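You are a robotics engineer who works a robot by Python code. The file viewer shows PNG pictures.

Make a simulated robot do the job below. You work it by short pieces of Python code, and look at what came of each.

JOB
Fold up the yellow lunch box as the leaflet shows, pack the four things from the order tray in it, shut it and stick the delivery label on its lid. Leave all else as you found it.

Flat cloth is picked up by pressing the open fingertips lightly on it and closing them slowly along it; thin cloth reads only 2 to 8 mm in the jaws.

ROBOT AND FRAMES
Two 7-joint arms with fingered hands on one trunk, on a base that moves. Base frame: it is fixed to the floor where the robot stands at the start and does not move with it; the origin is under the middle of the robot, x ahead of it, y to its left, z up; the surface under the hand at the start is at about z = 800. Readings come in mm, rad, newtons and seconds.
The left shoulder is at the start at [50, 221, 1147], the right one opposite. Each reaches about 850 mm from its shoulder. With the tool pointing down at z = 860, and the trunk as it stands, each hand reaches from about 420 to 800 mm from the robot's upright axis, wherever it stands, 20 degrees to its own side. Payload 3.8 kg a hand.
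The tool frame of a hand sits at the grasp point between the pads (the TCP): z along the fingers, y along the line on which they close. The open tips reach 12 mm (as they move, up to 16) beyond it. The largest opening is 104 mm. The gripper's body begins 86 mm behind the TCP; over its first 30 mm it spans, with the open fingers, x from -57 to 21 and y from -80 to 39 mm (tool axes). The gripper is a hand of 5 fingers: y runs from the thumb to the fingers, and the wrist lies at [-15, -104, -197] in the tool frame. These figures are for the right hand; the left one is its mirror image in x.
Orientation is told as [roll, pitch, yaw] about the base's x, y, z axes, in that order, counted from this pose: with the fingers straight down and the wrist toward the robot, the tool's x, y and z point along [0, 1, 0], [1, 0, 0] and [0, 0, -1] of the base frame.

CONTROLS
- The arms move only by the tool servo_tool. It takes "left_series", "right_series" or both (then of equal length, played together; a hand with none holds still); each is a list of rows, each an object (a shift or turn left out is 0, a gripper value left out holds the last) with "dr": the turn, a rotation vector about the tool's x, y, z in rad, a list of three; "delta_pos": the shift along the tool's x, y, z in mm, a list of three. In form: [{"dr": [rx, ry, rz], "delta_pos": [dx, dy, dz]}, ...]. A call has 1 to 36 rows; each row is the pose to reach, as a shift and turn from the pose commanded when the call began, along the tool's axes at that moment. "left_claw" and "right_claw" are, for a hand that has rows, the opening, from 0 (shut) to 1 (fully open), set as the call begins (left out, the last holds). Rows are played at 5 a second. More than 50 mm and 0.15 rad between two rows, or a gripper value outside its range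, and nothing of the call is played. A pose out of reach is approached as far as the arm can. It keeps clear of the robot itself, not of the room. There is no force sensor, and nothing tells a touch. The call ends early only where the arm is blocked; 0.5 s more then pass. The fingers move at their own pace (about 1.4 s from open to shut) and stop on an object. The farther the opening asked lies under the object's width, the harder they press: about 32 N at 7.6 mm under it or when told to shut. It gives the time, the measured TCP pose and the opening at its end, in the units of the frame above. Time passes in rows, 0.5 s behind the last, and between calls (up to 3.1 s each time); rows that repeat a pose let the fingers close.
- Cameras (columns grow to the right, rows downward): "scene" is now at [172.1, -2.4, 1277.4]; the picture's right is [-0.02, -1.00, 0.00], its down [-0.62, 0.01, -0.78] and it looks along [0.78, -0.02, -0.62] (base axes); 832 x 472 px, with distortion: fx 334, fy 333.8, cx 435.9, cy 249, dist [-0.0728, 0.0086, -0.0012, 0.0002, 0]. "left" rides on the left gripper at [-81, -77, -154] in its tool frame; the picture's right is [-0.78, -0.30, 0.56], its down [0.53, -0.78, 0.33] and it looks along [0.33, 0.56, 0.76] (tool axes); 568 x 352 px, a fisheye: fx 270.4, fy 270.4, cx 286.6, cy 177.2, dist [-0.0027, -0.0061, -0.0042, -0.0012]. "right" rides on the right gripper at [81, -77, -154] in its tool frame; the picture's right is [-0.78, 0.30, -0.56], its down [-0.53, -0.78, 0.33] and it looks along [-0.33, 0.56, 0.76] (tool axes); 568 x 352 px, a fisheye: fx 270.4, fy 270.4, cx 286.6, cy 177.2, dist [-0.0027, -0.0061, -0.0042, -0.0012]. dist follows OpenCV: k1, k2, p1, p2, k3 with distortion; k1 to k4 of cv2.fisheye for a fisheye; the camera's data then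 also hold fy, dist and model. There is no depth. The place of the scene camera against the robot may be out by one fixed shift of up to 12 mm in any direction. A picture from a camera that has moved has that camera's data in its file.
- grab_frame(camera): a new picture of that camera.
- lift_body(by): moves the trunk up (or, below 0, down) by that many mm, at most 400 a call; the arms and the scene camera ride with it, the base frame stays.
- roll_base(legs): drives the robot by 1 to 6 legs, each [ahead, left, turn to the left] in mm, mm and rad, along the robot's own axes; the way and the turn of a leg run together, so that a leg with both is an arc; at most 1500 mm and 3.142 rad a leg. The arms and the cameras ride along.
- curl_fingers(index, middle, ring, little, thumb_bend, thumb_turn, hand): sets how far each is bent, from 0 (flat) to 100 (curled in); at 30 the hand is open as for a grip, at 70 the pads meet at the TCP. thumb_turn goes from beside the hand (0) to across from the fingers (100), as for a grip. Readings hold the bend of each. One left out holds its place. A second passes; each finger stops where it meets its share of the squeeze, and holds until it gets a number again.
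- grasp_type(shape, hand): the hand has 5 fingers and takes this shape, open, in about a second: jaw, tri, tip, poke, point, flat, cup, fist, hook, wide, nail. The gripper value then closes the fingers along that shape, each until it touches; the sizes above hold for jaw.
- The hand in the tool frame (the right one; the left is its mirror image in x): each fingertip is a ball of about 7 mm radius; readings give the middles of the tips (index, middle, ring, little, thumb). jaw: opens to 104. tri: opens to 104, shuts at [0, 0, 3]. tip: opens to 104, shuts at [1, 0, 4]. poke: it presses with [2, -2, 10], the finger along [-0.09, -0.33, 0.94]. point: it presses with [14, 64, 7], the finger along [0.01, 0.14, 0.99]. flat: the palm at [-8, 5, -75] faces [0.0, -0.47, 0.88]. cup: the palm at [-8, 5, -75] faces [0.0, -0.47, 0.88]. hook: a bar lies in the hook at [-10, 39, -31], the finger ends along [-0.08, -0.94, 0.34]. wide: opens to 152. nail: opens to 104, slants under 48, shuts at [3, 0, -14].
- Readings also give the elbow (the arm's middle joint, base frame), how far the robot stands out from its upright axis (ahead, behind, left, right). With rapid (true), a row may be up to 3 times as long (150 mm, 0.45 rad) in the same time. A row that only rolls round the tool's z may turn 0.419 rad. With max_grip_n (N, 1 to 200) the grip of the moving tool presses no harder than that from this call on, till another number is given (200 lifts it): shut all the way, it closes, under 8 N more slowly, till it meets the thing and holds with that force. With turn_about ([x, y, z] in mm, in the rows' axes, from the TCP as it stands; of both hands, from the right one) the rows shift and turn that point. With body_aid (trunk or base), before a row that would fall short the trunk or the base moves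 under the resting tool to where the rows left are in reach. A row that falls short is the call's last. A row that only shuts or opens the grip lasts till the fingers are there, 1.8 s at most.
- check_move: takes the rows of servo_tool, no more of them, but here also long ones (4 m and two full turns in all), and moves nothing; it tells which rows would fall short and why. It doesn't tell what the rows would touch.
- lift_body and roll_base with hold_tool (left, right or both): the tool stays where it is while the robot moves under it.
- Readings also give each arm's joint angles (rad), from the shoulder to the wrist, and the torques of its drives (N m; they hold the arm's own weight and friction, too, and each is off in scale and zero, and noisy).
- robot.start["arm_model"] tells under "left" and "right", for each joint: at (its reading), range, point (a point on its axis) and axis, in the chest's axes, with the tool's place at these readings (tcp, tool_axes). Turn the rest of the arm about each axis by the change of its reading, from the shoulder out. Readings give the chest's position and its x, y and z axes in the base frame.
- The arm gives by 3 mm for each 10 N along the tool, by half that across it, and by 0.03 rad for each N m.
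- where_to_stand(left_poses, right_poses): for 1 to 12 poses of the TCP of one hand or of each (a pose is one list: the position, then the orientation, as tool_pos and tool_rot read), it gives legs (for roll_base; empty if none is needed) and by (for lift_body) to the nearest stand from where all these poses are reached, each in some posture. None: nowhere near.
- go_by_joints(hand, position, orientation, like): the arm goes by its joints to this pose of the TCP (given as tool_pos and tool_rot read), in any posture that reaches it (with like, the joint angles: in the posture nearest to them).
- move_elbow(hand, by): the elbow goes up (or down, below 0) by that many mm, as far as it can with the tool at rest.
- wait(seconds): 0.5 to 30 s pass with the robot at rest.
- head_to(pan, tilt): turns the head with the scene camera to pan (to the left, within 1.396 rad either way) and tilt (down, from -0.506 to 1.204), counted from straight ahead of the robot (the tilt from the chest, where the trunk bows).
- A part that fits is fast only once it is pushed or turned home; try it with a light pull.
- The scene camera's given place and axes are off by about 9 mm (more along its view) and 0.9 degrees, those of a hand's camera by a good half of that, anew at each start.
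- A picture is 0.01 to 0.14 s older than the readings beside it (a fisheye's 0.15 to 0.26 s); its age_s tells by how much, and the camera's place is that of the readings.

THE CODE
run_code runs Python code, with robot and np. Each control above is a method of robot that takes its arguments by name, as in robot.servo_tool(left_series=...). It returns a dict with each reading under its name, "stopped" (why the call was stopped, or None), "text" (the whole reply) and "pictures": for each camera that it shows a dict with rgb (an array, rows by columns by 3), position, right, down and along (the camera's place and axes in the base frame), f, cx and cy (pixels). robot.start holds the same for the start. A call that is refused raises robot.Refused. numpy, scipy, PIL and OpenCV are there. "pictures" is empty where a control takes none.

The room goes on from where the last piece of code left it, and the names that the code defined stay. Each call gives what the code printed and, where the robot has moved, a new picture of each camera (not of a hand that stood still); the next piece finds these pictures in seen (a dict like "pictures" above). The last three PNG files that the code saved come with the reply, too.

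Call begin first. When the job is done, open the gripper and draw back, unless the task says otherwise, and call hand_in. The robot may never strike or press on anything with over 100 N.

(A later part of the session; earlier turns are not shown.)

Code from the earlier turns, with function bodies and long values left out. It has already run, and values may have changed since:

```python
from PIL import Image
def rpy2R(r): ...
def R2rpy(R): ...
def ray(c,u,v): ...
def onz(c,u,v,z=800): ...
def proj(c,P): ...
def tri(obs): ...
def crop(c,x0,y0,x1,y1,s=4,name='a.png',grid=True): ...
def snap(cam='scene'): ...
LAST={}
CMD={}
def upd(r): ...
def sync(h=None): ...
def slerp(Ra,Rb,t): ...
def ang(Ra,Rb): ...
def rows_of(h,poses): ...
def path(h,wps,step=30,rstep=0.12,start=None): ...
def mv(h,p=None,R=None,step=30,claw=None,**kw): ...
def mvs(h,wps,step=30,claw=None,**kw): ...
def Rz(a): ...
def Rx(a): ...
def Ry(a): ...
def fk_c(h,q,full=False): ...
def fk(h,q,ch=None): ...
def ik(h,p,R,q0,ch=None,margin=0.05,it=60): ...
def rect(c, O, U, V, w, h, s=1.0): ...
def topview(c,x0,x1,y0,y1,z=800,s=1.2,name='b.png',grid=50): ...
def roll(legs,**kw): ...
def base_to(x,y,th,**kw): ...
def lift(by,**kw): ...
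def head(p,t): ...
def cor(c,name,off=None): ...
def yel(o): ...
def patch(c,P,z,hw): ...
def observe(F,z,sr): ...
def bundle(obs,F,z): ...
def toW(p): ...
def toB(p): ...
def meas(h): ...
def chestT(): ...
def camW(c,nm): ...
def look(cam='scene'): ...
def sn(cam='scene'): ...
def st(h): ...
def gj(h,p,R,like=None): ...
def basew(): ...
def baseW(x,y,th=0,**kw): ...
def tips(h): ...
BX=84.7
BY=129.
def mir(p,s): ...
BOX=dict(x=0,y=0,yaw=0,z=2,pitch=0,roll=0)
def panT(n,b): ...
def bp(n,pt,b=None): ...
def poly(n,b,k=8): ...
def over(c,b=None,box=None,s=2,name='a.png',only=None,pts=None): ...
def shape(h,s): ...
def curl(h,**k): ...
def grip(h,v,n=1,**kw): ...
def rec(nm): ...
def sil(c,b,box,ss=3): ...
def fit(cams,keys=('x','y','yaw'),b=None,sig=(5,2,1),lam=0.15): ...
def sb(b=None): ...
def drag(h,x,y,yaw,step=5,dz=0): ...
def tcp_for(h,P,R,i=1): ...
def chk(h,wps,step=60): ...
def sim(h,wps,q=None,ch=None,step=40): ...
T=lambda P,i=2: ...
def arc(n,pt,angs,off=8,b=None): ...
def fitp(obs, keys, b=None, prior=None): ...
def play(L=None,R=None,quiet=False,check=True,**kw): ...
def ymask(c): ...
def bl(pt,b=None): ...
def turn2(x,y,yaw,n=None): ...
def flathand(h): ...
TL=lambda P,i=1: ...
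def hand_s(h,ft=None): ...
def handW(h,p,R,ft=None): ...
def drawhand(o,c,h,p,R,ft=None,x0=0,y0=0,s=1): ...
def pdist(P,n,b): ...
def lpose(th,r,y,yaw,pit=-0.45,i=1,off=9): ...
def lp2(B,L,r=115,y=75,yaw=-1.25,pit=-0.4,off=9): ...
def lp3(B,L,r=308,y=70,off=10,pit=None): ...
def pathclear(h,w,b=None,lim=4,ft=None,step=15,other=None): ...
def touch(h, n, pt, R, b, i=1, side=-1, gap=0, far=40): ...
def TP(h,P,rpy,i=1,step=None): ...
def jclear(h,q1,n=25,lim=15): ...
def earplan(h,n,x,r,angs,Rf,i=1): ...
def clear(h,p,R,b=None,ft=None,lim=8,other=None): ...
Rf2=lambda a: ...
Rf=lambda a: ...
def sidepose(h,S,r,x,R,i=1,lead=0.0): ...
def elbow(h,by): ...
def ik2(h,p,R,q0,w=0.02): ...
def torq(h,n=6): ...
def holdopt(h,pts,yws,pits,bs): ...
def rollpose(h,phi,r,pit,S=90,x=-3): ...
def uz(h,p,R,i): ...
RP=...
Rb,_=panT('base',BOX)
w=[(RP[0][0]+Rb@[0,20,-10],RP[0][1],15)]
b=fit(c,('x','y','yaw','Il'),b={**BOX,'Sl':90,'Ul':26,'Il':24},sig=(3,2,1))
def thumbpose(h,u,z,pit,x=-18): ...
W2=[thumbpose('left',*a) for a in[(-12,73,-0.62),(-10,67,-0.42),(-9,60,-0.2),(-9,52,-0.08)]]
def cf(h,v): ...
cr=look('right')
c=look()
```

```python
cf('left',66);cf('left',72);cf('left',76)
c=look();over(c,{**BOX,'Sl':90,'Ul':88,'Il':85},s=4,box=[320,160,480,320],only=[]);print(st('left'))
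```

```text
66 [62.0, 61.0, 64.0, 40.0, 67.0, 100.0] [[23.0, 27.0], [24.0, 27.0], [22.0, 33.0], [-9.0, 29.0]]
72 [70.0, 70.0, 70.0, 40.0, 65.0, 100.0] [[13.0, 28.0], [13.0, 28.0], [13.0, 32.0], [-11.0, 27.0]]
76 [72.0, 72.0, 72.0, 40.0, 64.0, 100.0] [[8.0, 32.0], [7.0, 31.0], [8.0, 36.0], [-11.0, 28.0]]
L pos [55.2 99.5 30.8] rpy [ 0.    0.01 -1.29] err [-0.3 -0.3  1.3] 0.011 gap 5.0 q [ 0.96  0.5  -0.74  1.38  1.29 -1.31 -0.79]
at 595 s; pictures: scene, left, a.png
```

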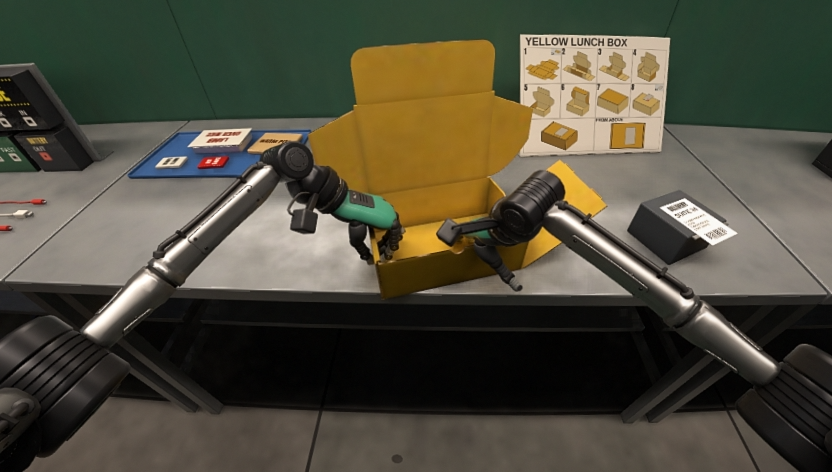

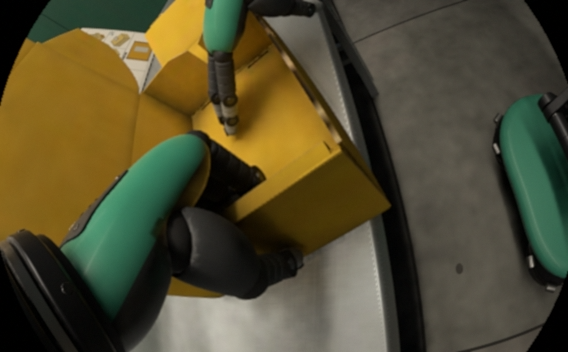

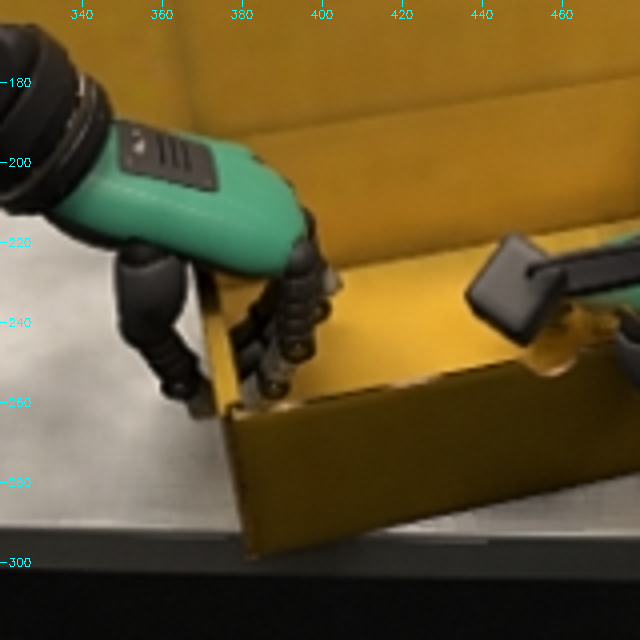

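```python
cf('left',60);cf('left',48)
c=look();over(c,BOX,s=4,box=[320,160,480,320],only=[],name='b.png')
curl('left',thumb_bend=50);upd(robot.wait(seconds=1))
c=look();over(c,BOX,s=4,box=[320,160,480,320],only=[]);
```

```text
60 [61.0, 60.0, 61.0, 40.0, 61.0, 100.0] [[25.0, 27.0], [24.0, 27.0], [25.0, 29.0], [-9.0, 28.0]]
48 [48.0, 48.0, 48.0, 40.0, 63.0, 100.0] [[40.0, 25.0], [39.0, 25.0], [40.0, 30.0], [-8.0, 30.0]]
at 600 s; pictures: scene, left, b.png, a.png
```

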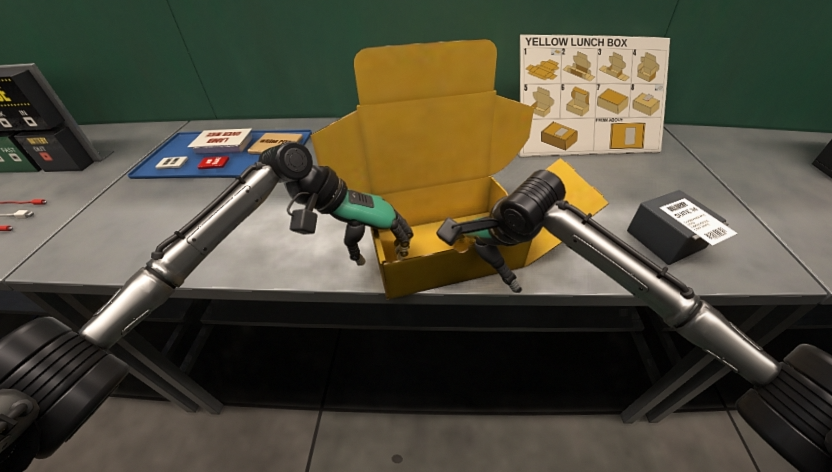

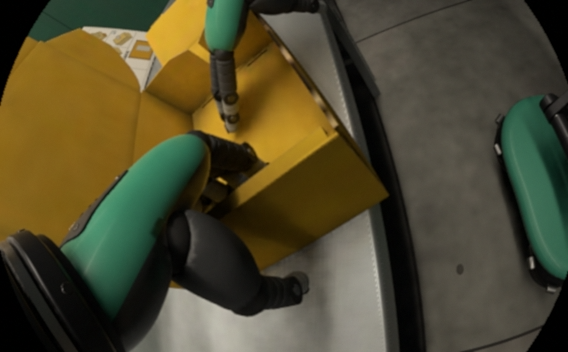

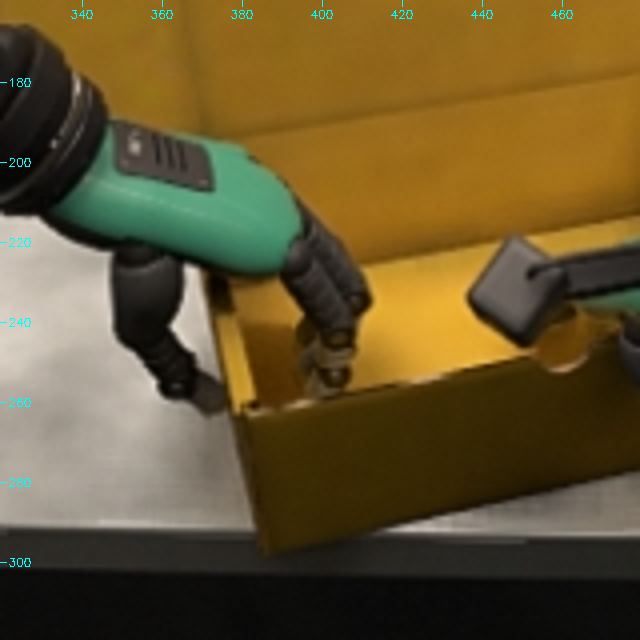

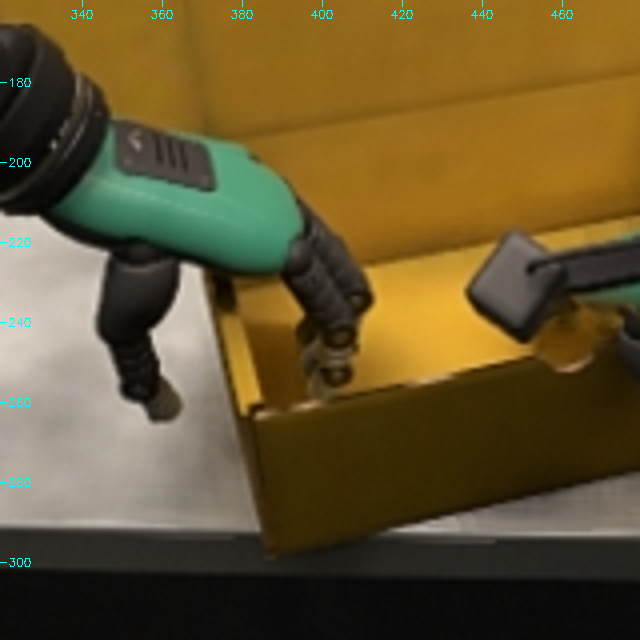

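```python
cf('left',35)
mvs('left',[(CMD['left'][0]+[0,0,110],None,12),([-10,260,190],rpy2R([0,-0.2,-0.7]))],quiet=True)
mvs('right',[(CMD['right'][0]+[0,0,25],None,8),(CMD['right'][0]+[-10,0,120],None,20),([60,-90,170],rpy2R([0,-0.1,1.2]))],quiet=True)
c=look();cr=look('right')
b=fit([c,cr],('x','y','yaw','B','Sr'),b={**BOX,'Sl':90,'Ul':90,'Il':90},sig=(3,2,1));sb(b)
over(c,b,s=3,box=[320,140,620,320],only=[],name='b.png');over(cr,b,s=4,box=[100,20,380,240],only=[]);
```

```text
35 [35.0, 35.0, 35.0, 36.0, 48.0, 100.0] [[58.0, 27.0], [58.0, 27.0], [58.0, 29.0], [-28.0, 27.0]]
{'x': 102.4, 'y': -17.0, 'yaw': 0.295, 'z': 2.0, 'pitch': 0.0, 'roll': 0.0, 'F': 90.0, 'Sl': 90.0, 'B': 87.4, 'L': -1.0, 'Dl': 0.0, 'EBl': 85.0, 'EFl': 86.0, 'EFr': 84.0, 'EBr': 86.0, 'Sr': 36.8, 'Ur': 2.0, 'Ir': 2.0, 'Dr': 0.0, 'Ul': 90.0, 'Il': 90.0}
at 609 s; pictures: scene, right, left, b.png, a.png
```

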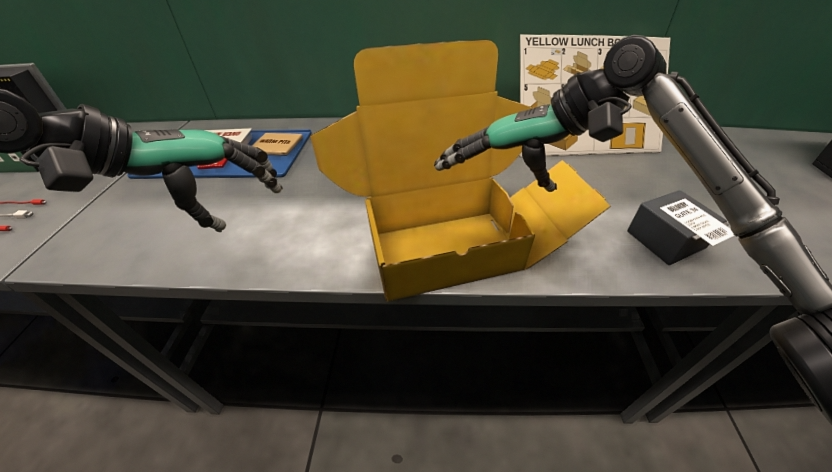

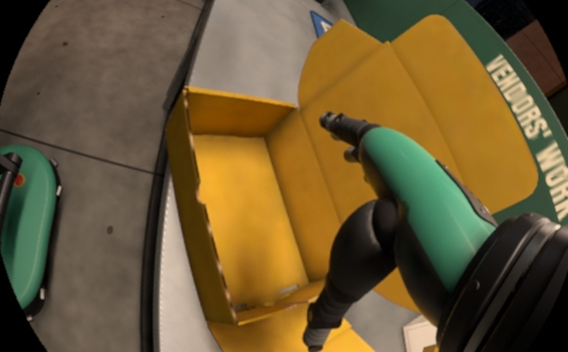

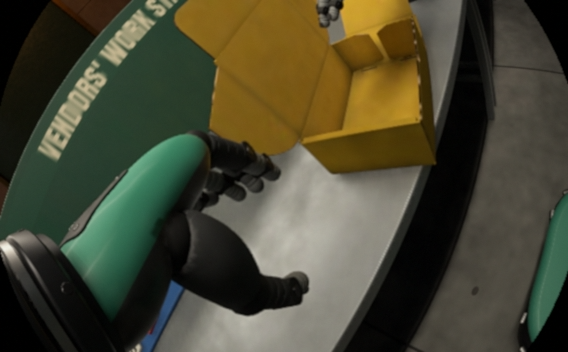

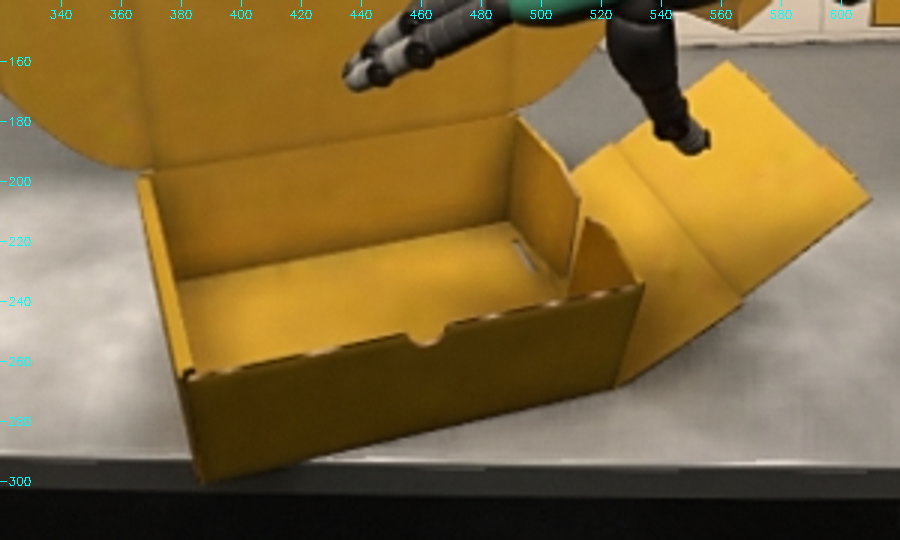

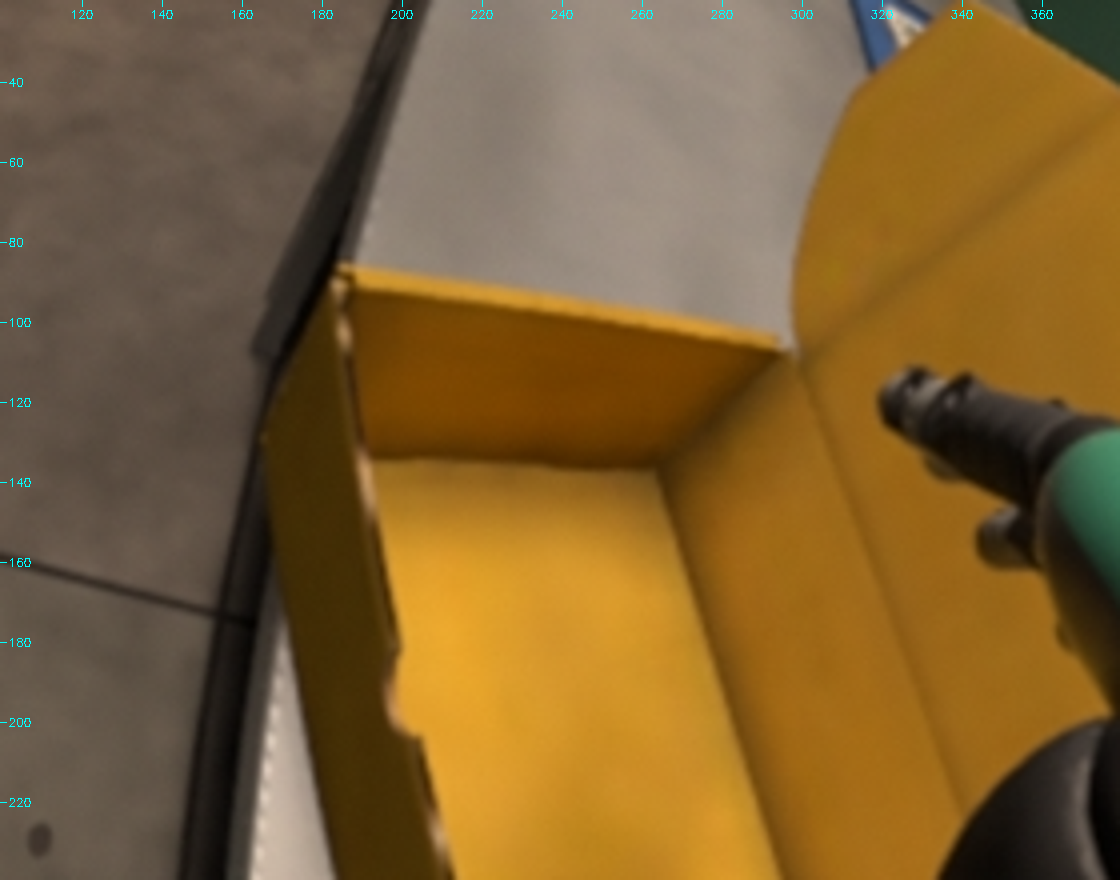

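```python
BOX.update(b)
over(cr,b,s=4,box=[160,60,320,160],only=['Il','Sl'],name='b.png')
mv('right',[10,-70,170],rpy2R([0,0,0.4]),quiet=True)
shape('right','jaw');grip('right',0.5,2)
P=bp('F',[-BX-55,20,-1]);RR=rpy2R([0,0,BOX['yaw']])
w=[([P[0],P[1],150],RR),(P,RR,20)];print(pathclear('right',w));mvs('right',w)
grip('right',0,2)
drag('right',112,25,-0.17,step=8)
c=look();BOX.update(fit(c,sig=(9,5,2,1)));sb()
grip('right',0.5,2)
mvs('right',[(CMD['right'][0]+[0,0,100],None,20),([-60,-260,190],rpy2R([0,-0.3,0.6]))],quiet=True)
c=look();BOX.update(fit(c,('x','y','yaw','Sr','B'),sig=(9,5,2,1)));sb();over(c);
```

```text
{}
R pos [ 15.  -22.9  59.5] rpy [-0.   0.   0.3] err [ 0.5 -0.1  2.5] 0.002 gap 51.4 q [ 0.93  0.47 -0.96  1.85  0.5  -1.41  0.73]
R pos [31.2 60.3 57.7] rpy [ 0.   -0.   -0.17] err [0.3 1.1 0.7] 0.003 gap 0.0 q [ 1.02  0.08 -1.06  1.53  0.19 -1.68  1.18]
{'x': 104.5, 'y': 15.5, 'yaw': -0.294, 'z': 2.0, 'pitch': 0.0, 'roll': 0.0, 'F': 90.0, 'Sl': 90.0, 'B': 87.4, 'L': -1.0, 'Dl': 0.0, 'EBl': 85.0, 'EFl': 86.0, 'EFr': 84.0, 'EBr': 86.0, 'Sr': 36.8, 'Ur': 2.0, 'Ir': 2.0, 'Dr': 0.0, 'Ul': 90.0, 'Il': 90.0}
{'x': 105.9, 'y': 16.2, 'yaw': -0.297, 'z': 2.0, 'pitch': 0.0, 'roll': 0.0, 'F': 90.0, 'Sl': 90.0, 'B': 87.8, 'L': -1.0, 'Dl': 0.0, 'EBl': 85.0, 'EFl': 86.0, 'EFr': 84.0, 'EBr': 86.0, 'Sr': 35.3, 'Ur': 2.0, 'Ir': 2.0, 'Dr': 0.0, 'Ul': 90.0, 'Il': 90.0}
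at 627 s; pictures: scene, right, b.png, a.png
```

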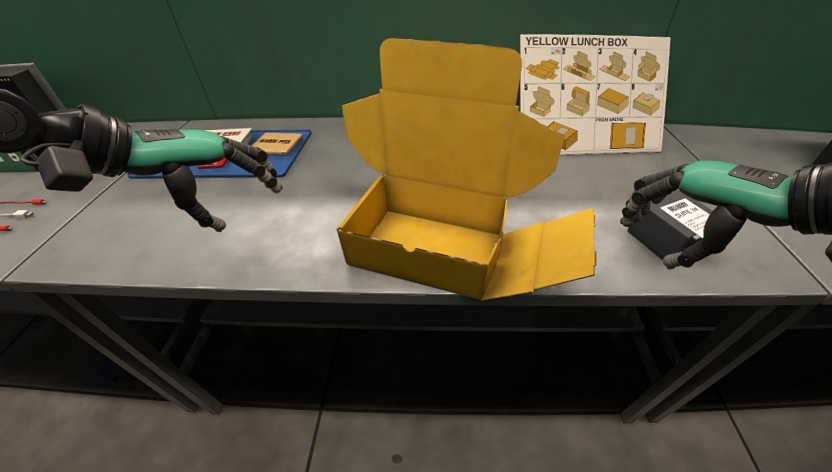

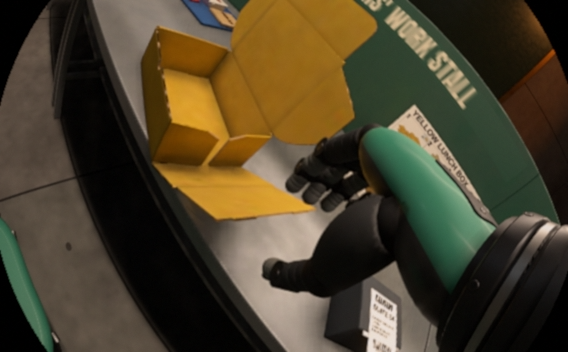

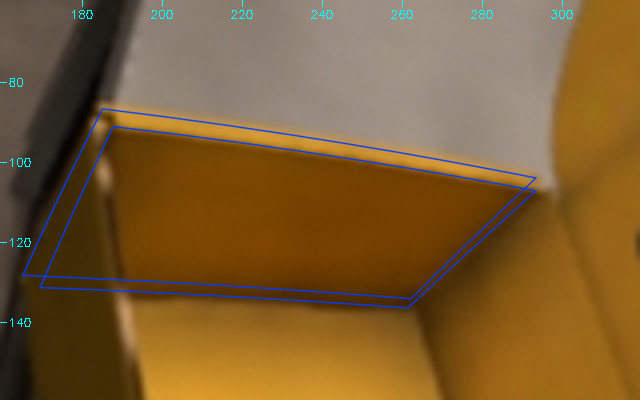

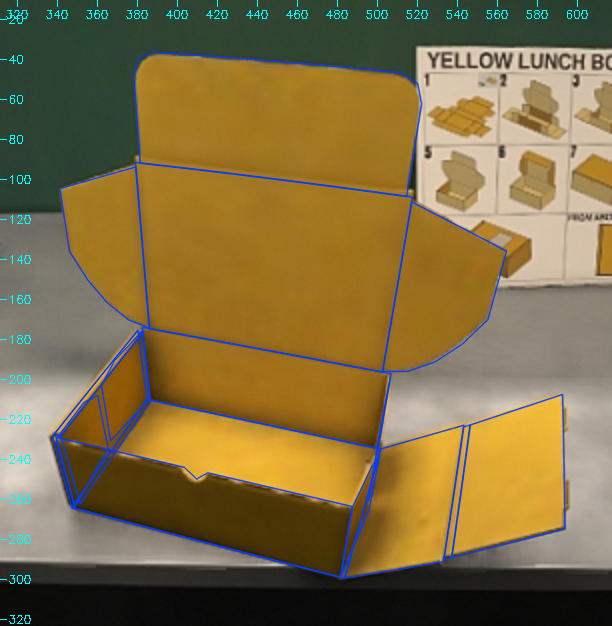

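```python
shape('left','jaw');curl('left',index=12,middle=7,ring=12,little=20,thumb_turn=100,thumb_bend=0)
shape('right','jaw');curl('right',index=22,middle=23,ring=22,little=20,thumb_bend=66);upd(robot.wait(seconds=0.5));print(LAST['left_fingertips'],LAST['right_fingertips'])
RLh=rpy2R([0,0.17,BOX['yaw']-0.1]);pL=tcp_for('left',bl([16,40,7]),RLh,1)
w=[(pL+[-15,0,150],RLh),(pL+[0,0,8],RLh,20)];print(pathclear('left',w),chk('left',w))
mvs('left',w);print(tips('left')[:,2],LAST['left_joint torques'])
mv('left',pL+[0,0,-13],RLh,step=4);print(tips('left')[:,2],LAST['left_joint torques'])
c=look();BOX.update(fit(c,('x','y','yaw','Sr','B'),sig=(3,2,1)));sb()
RP=[]
for S,phi,r,pit in[(35,4,58,-0.6),(53,10,55,-0.8),(72,12,55,-0.85),(90,15,55,-0.88),(90,35,55,-0.88),(90,50,55,-0.83)]:
    p,R,bb,nm=rollpose('right',phi,r,pit,S);RP.append((p,R));print(S,nm,{k:v for k,v in clear('right',p,R,bb,lim=5,other=('left',*meas('left'))).items() if not k.startswith('Ir')})
Rb,_=panT('base',BOX)
w=[(RP[0][0]+Rb@[-30,-75,90],RP[0][1]),(RP[0][0]+Rb@[-10,-70,0],RP[0][1],20),(RP[0][0]+Rb@[0,-15,0],RP[0][1],15)]
print(pathclear('right',w),chk('right',w+RP),sim('right',w[:2]),sim('right',w+RP[:4]))
```

```text
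[[-9.1, 83.4, -11.2], [10.8, 97.2, -11.1], [30.0, 83.1, -10.6], [46.9, 63.7, -23.8], [-1.6, -77.3, -7.5]] [[6.9, 69.8, -1.4], [-10.9, 70.8, 2.2], [-28.8, 71.3, -3.4], [-45.0, 61.8, -22.9], [6.6, -14.3, 4.2]]
{} every row is in reach [12 rows]
L pos [37.8 76.2 21.5] rpy [ 0.    0.17 -0.4 ] err [-0.9 -1.4 -1. ] 0.004 gap 147.3 q [ 0.94  0.5  -0.9   1.65  0.71 -1.38  0.43]
[18.663 16.31  18.198 34.473 41.742] [14.48, 1.1, 6.12, 5.27, -0.32, 0.53, 0.12]
L pos [39.9 76.2  8.6] rpy [ 0.01  0.13 -0.39] err [ 1.2 -1.4  7.1] 0.039 gap 146.8 q [ 0.91  0.5  -0.9   1.64  0.67 -1.31  0.44]
[ 8.671  7.217  8.349 24.087 26.199] [8.03, 1.33, 2.18, 2.56, 0.49, -0.67, 0.02]
{'x': 106.7, 'y': 15.2, 'yaw': -0.295, 'z': 2.0, 'pitch': 0.0, 'roll': 0.0, 'F': 90.0, 'Sl': 90.0, 'B': 87.8, 'L': -1.0, 'Dl': 0.0, 'EBl': 85.0, 'EFl': 86.0, 'EFr': 84.0, 'EBr': 86.0, 'Sr': 35.2, 'Ur': 2.0, 'Ir': 2.0, 'Dr': 0.0, 'Ul': 90.0, 'Il': 90.0}
35 M {}
53 Mtip {}
72 Mtip {}
90 Mtip {}
90 Mtip {}
90 Mtip {'EFr:Ttip': 4}
{} every row is in reach [19 rows] (np.float64(0.0), np.float64(0.07), array([ 0.39,  0.81,  0.03,  1.21,  2.01, -1.56, -1.55]), array([-383., -436.,  161.])) (np.float64(0.0), np.float64(0.07), array([ 0.53,  0.38, -0.03,  1.38,  1.85, -1.33, -1.36]), array([-331., -331.,  108.]))
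at 638 s; pictures: scene, right, left
```

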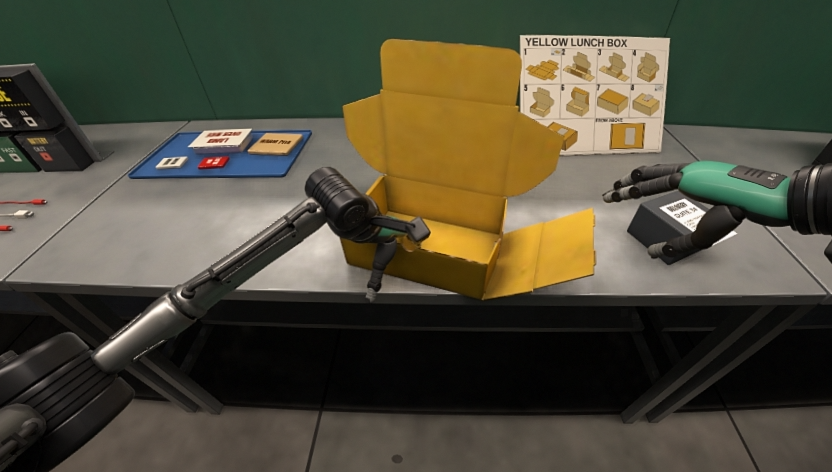

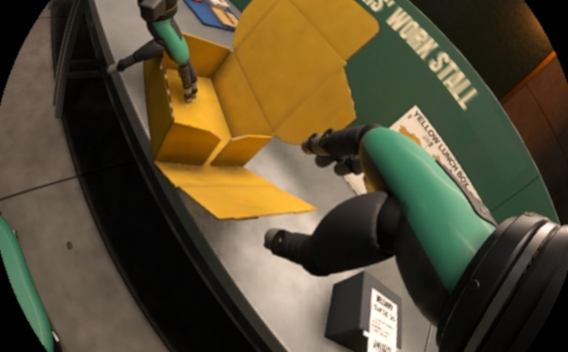

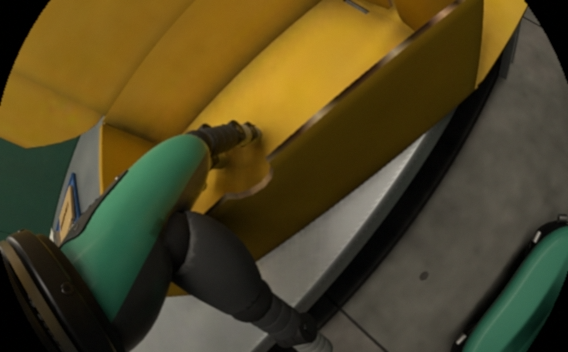

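```python
o=ik2('right',*w[0],[0.2,0.8,0.1,1.5,1.9,-1.3,-1.3]);print(o,jclear('right',o[0]))
gj('right',*w[0],o[0])
mvs('right',w[1:],quiet=True)
mvs('right',RP[:4],step=7)
c=look();b=fit(c,('x','y','yaw','B'),b={**BOX,'Sr':90,'Ur':8,'Ir':7},sig=(3,2,1));sb(b);over(c,b,s=3,box=[330,110,620,320]);
```

```text
(array([ 0.291,  0.902,  0.198,  1.466,  2.085, -1.567, -1.318]), np.float64(0.0), np.float64(0.0), array([-405., -456.,  178.])) ({}, array([175., 175., 176., 175., 172., 164., 153., 136., 114.]))
R pos [ -50.6 -352.3  132.8] rpy [ 0.   -0.6   1.27] err [-0.1 -0.8  0.2] 0.004 gap 69.1 q [ 0.29  0.93  0.18  1.46  2.11 -1.55 -1.33]
R pos [  45.2 -143.1   98.1] rpy [ 0.   -0.88  1.27] err [ 0.8 -0.7 -1. ] 0.003 gap 69.5 q [ 0.54  0.48 -0.14  1.37  1.97 -1.26 -1.39]
{'x': 108.5, 'y': 16.4, 'yaw': -0.307, 'z': 2.0, 'pitch': 0.0, 'roll': 0.0, 'F': 90.0, 'Sl': 90.0, 'B': 88.1, 'L': -1.0, 'Dl': 0.0, 'EBl': 85.0, 'EFl': 86.0, 'EFr': 84.0, 'EBr': 86.0, 'Sr': 90.0, 'Ur': 8.0, 'Ir': 7.0, 'Dr': 0.0, 'Ul': 90.0, 'Il': 90.0}
at 650 s; pictures: scene, right, left, a.png
```

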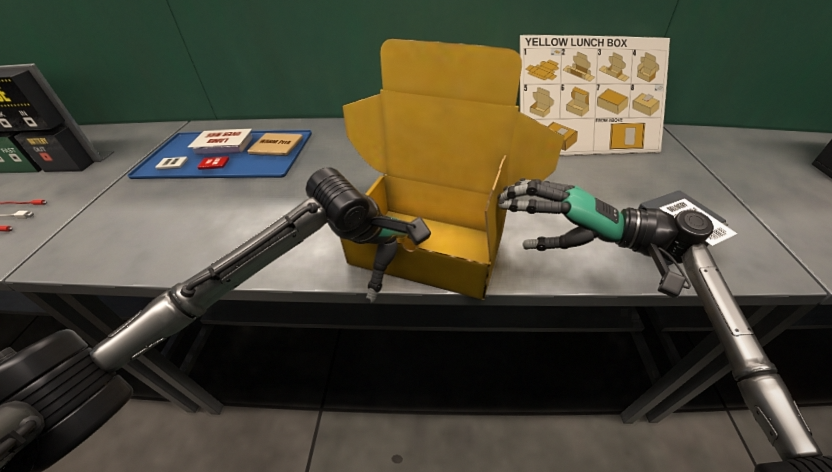

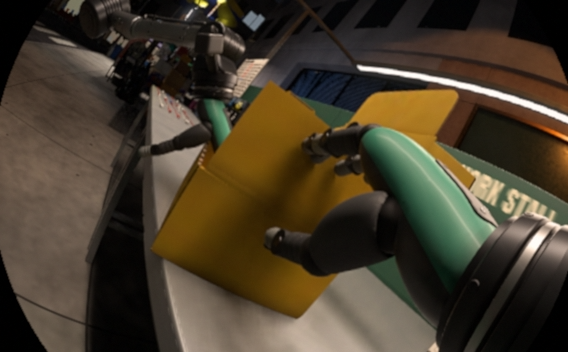

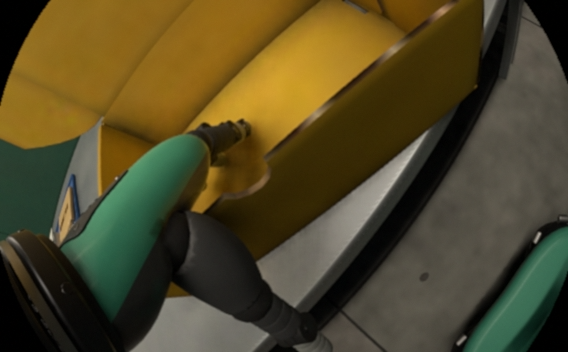

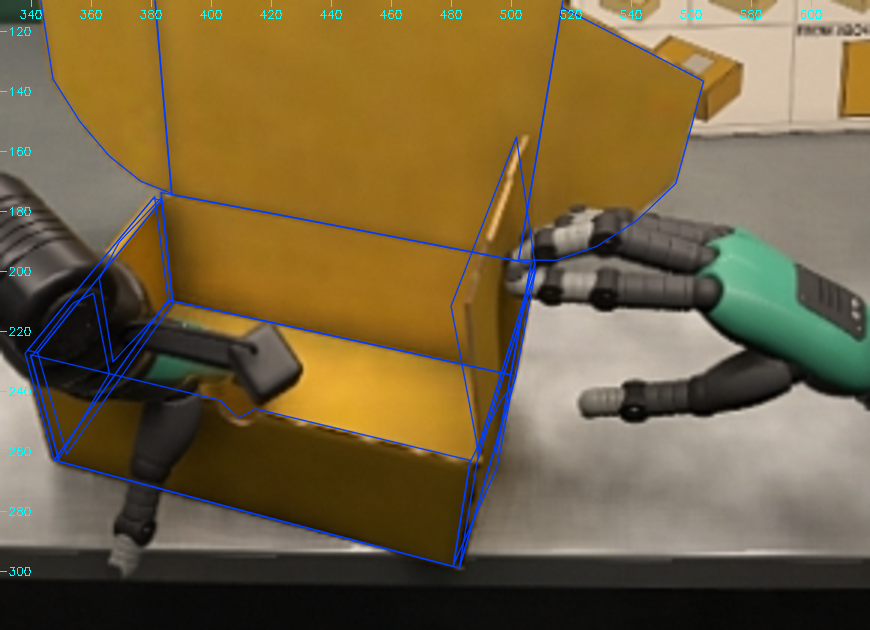

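```python
BOX.update(x=b['x'],y=b['y'],yaw=b['yaw'])
RP=[rollpose('right',phi,r,pit,S)[:2] for S,phi,r,pit in[(90,35,55,-0.88),(90,50,55,-0.83)]]
W2=[thumbpose('right',*a) for a in[(-12,73,-0.62),(-10,67,-0.42)]]
mvs('right',RP+W2,step=6)
c=look();b=fit(c,('x','y','yaw','B'),b={**BOX,'Sr':90,'Ur':47,'Ir':43},sig=(3,2,1));sb(b);over(c,b,s=3,box=[330,110,620,320]);
```

```text
R pos [  59.6 -102.1   77.8] rpy [ 0.   -0.42  1.26] err [ 0.6 -0.3  1.1] 0.007 gap 69.4 q [ 0.74  0.53 -0.43  1.46  1.56 -1.18 -1.  ]
{'x': 108.4, 'y': 16.4, 'yaw': -0.307, 'z': 2.0, 'pitch': 0.0, 'roll': 0.0, 'F': 90.0, 'Sl': 90.0, 'B': 88.0, 'L': -1.0, 'Dl': 0.0, 'EBl': 85.0, 'EFl': 86.0, 'EFr': 84.0, 'EBr': 86.0, 'Sr': 90.0, 'Ur': 47.0, 'Ir': 43.0, 'Dr': 0.0, 'Ul': 90.0, 'Il': 90.0}
at 653 s; pictures: scene, right, a.png
```

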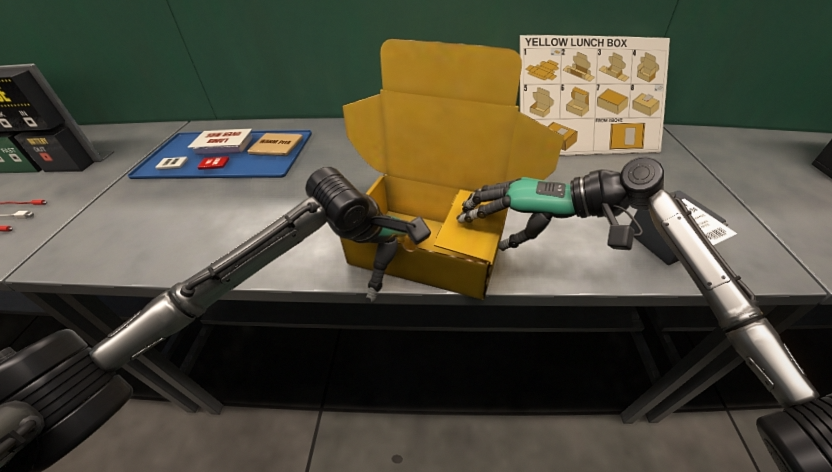

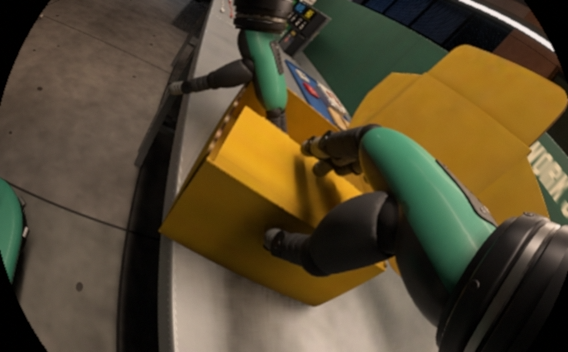

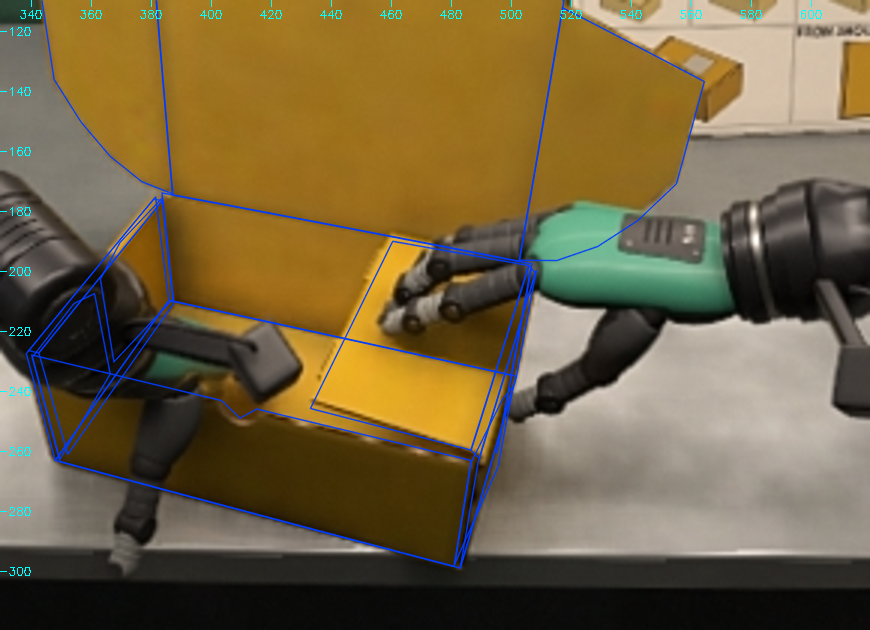

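```python
mvs('right',[thumbpose('right',*a) for a in[(-8,60,-0.2),(-8,52,-0.08)]],step=6)
cf('right',40)
mvs('right',[thumbpose('right',-9,38,0)],step=5)
cf('right',52)
mvs('right',[thumbpose('right',-9,26,0)],step=5)
cf('right',60);cf('right',66);cf('right',72);cf('right',76);print(st('right'))
c=look();over(c,BOX,s=4,box=[400,160,560,320],only=[]);
```

```text
R pos [ 60.3 -98.2  58.8] rpy [ 0.   -0.08  1.26] err [-0.1 -0.7  1.5] 0.003 gap 68.3 q [ 0.93  0.5  -0.64  1.41  1.31 -1.32 -0.78]
40 [32.0, 35.0, 44.0, 40.0, 48.0, 99.0] [[64.0, 59.0], [59.0, 57.0], [50.0, 63.0], [-7.0, 54.0]]
R pos [ 59.6 -98.1  44.9] rpy [-0.   -0.    1.26] err [ 1.7 -2.   3.7] 0.005 gap 51.9 q [ 0.95  0.48 -0.69  1.4   1.25 -1.34 -0.75]
52 [45.0, 54.0, 57.0, 40.0, 66.0, 100.0] [[43.0, 38.0], [34.0, 39.0], [31.0, 45.0], [-4.0, 41.0]]
R pos [ 55.3 -99.4  33.3] rpy [-0.01 -0.01  1.26] err [1.7 0.9 5.1] 0.012 gap 25.6 q [ 0.92  0.49 -0.68  1.4   1.25 -1.32 -0.77]
60 [55.0, 55.0, 58.0, 40.0, 67.0, 100.0] [[30.0, 30.0], [31.0, 30.0], [29.0, 34.0], [-7.0, 33.0]]
66 [56.0, 57.0, 58.0, 40.0, 67.0, 100.0] [[28.0, 29.0], [29.0, 27.0], [28.0, 32.0], [-8.0, 31.0]]
72 [58.0, 59.0, 61.0, 40.0, 67.0, 100.0] [[26.0, 28.0], [26.0, 29.0], [25.0, 33.0], [-10.0, 29.0]]
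76 [61.0, 62.0, 64.0, 40.0, 67.0, 100.0] [[21.0, 28.0], [21.0, 29.0], [19.0, 34.0], [-11.0, 30.0]]
R pos [ 55.  -96.4  34.7] rpy [-0.   -0.01  1.27] err [1.3 3.9 6.5] 0.014 gap 17.8 q [ 0.93  0.48 -0.69  1.39  1.26 -1.32 -0.78]
at 666 s; pictures: scene, right, a.png
```

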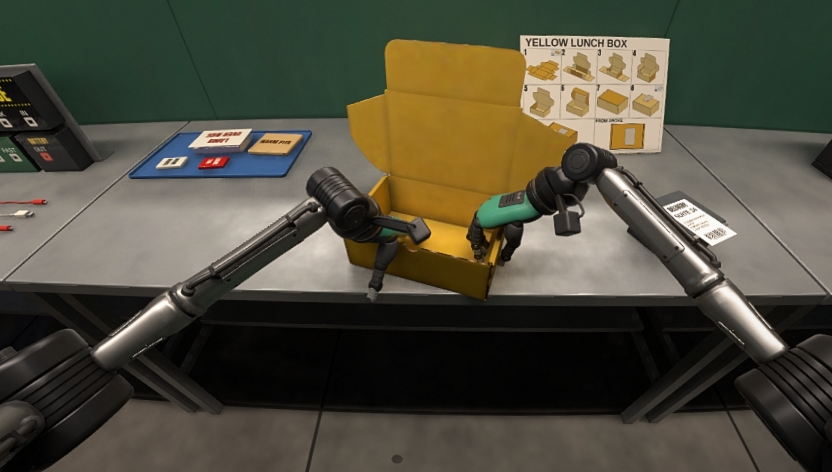

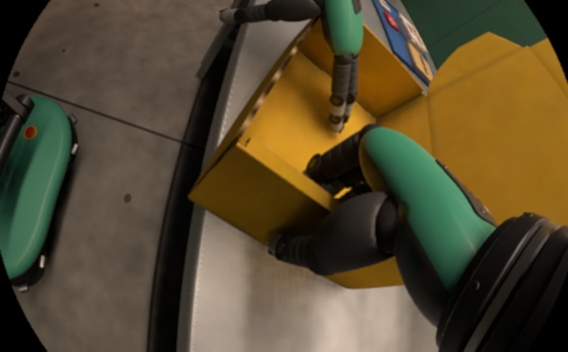

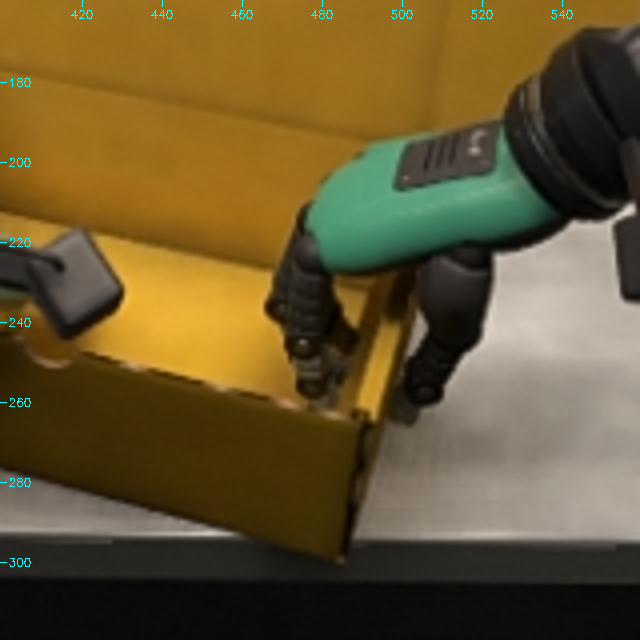

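```python
mv('right',CMD['right'][0]+[0,0,4],None);mv('right',CMD['right'][0]+[0,0,4],None);print([uz('right',*meas('right'),i).tolist() for i in(0,1,2,4)])
cf('right',76);print(st('right'))
c=look();over(c,BOX,s=4,box=[400,160,560,320],only=[]);
```

```text
R pos [ 54.7 -98.8  34.5] rpy [-0.   -0.01  1.27] err [1.1 1.5 2.3] 0.013 gap 17.0 q [ 0.93  0.49 -0.69  1.4   1.26 -1.33 -0.77]
R pos [ 53.9 -97.3  35.7] rpy [ 0.   -0.    1.27] err [ 0.3  3.  -0.5] 0.010 gap 15.7 q [ 0.93  0.49 -0.69  1.4   1.26 -1.33 -0.76]
[[19.0, 30.0], [19.0, 30.0], [18.0, 35.0], [-10.0, 31.0]]
76 [70.0, 70.0, 71.0, 40.0, 68.0, 100.0] [[9.0, 32.0], [9.0, 32.0], [10.0, 37.0], [-10.0, 31.0]]
R pos [ 53.5 -98.8  34.6] rpy [0.   0.   1.27] err [-0.1  1.5 -1.6] 0.009 gap 5.2 q [ 0.93  0.49 -0.69  1.4   1.25 -1.33 -0.76]
at 669 s; pictures: scene, right, a.png
```

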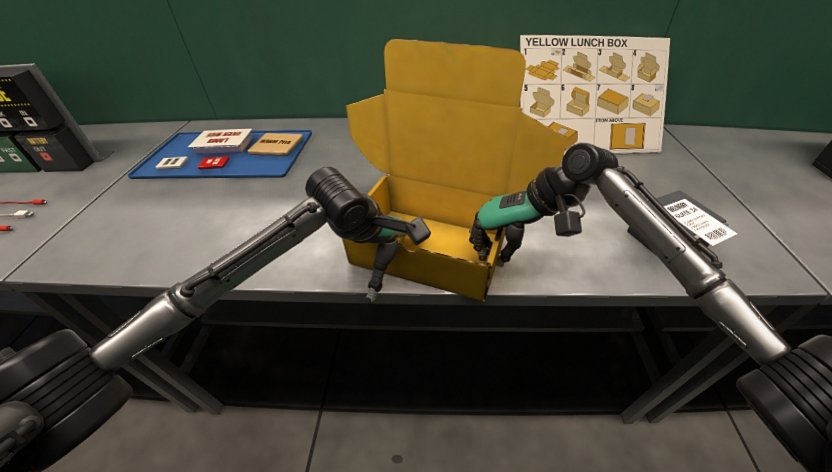

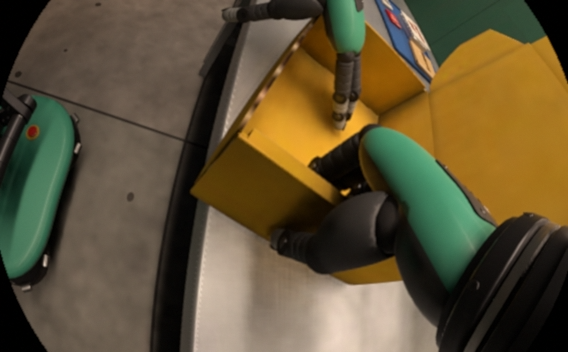

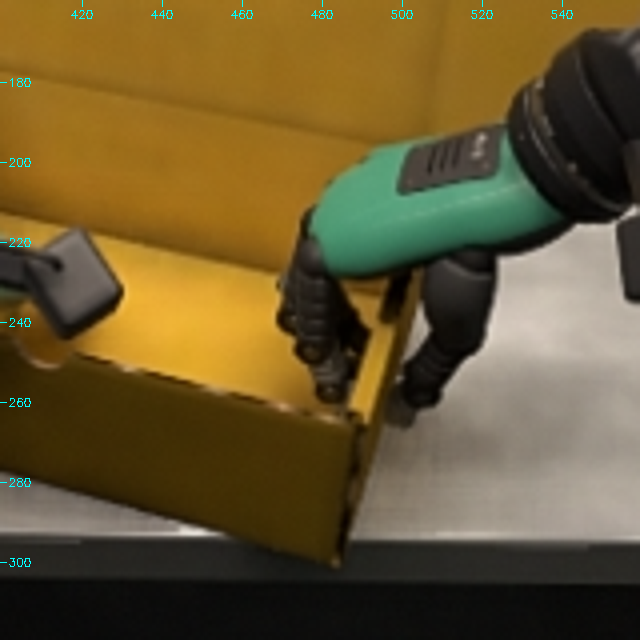

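```python
mv('right',CMD['right'][0]+[0,0,-6],None)
mv('right',CMD['right'][0]+[0,0,3],None,quiet=True)
cf('right',60);cf('right',48);curl('right',thumb_bend=50);cf('right',35)
mvs('right',[(CMD['right'][0]+[0,0,110],None,12),([-10,-260,190],rpy2R([0,-0.2,0.7]))],quiet=True)
mvs('left',[(CMD['left'][0]+[0,0,25],None,8),(CMD['left'][0]+[-10,0,120],None,20),([60,90,170],rpy2R([0,-0.1,-1.2]))],quiet=True)
c=look();cl=look('left')
b=fit([c,cl],('x','y','yaw','B','L'),b={**BOX,'Sr':90,'Ur':90,'Ir':90,'EFr':90,'EBr':90,'EFl':90,'EBl':90},sig=(3,2,1));sb(b)
over(c,b,s=4,box=[320,140,540,320],only=[],name='b.png');over(cl,b,s=5,box=[230,50,430,190],only=['Ir']);
```

```text
R pos [ 54.6 -98.9  33.9] rpy [ 0.   -0.    1.27] err [1.  1.4 3.7] 0.009 gap 4.8 q [ 0.93  0.49 -0.69  1.4   1.26 -1.33 -0.77]
60 [61.0, 60.0, 61.0, 40.0, 68.0, 100.0] [[19.0, 31.0], [19.0, 31.0], [20.0, 35.0], [-13.0, 30.0]]
48 [48.0, 48.0, 48.0, 40.0, 69.0, 100.0] [[35.0, 30.0], [36.0, 30.0], [36.0, 34.0], [-12.0, 29.0]]
35 [35.0, 35.0, 35.0, 35.0, 48.0, 100.0] [[53.0, 31.0], [52.0, 30.0], [53.0, 35.0], [-33.0, 31.0]]
{'x': 103.2, 'y': 17.0, 'yaw': -0.309, 'z': 2.0, 'pitch': 0.0, 'roll': 0.0, 'F': 90.0, 'Sl': 90.0, 'B': 85.6, 'L': 1.3, 'Dl': 0.0, 'EBl': 90.0, 'EFl': 90.0, 'EFr': 90.0, 'EBr': 90.0, 'Sr': 90.0, 'Ur': 90.0, 'Ir': 90.0, 'Dr': 0.0, 'Ul': 90.0, 'Il': 90.0}
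at 683 s; pictures: scene, right, left, b.png, a.png
```

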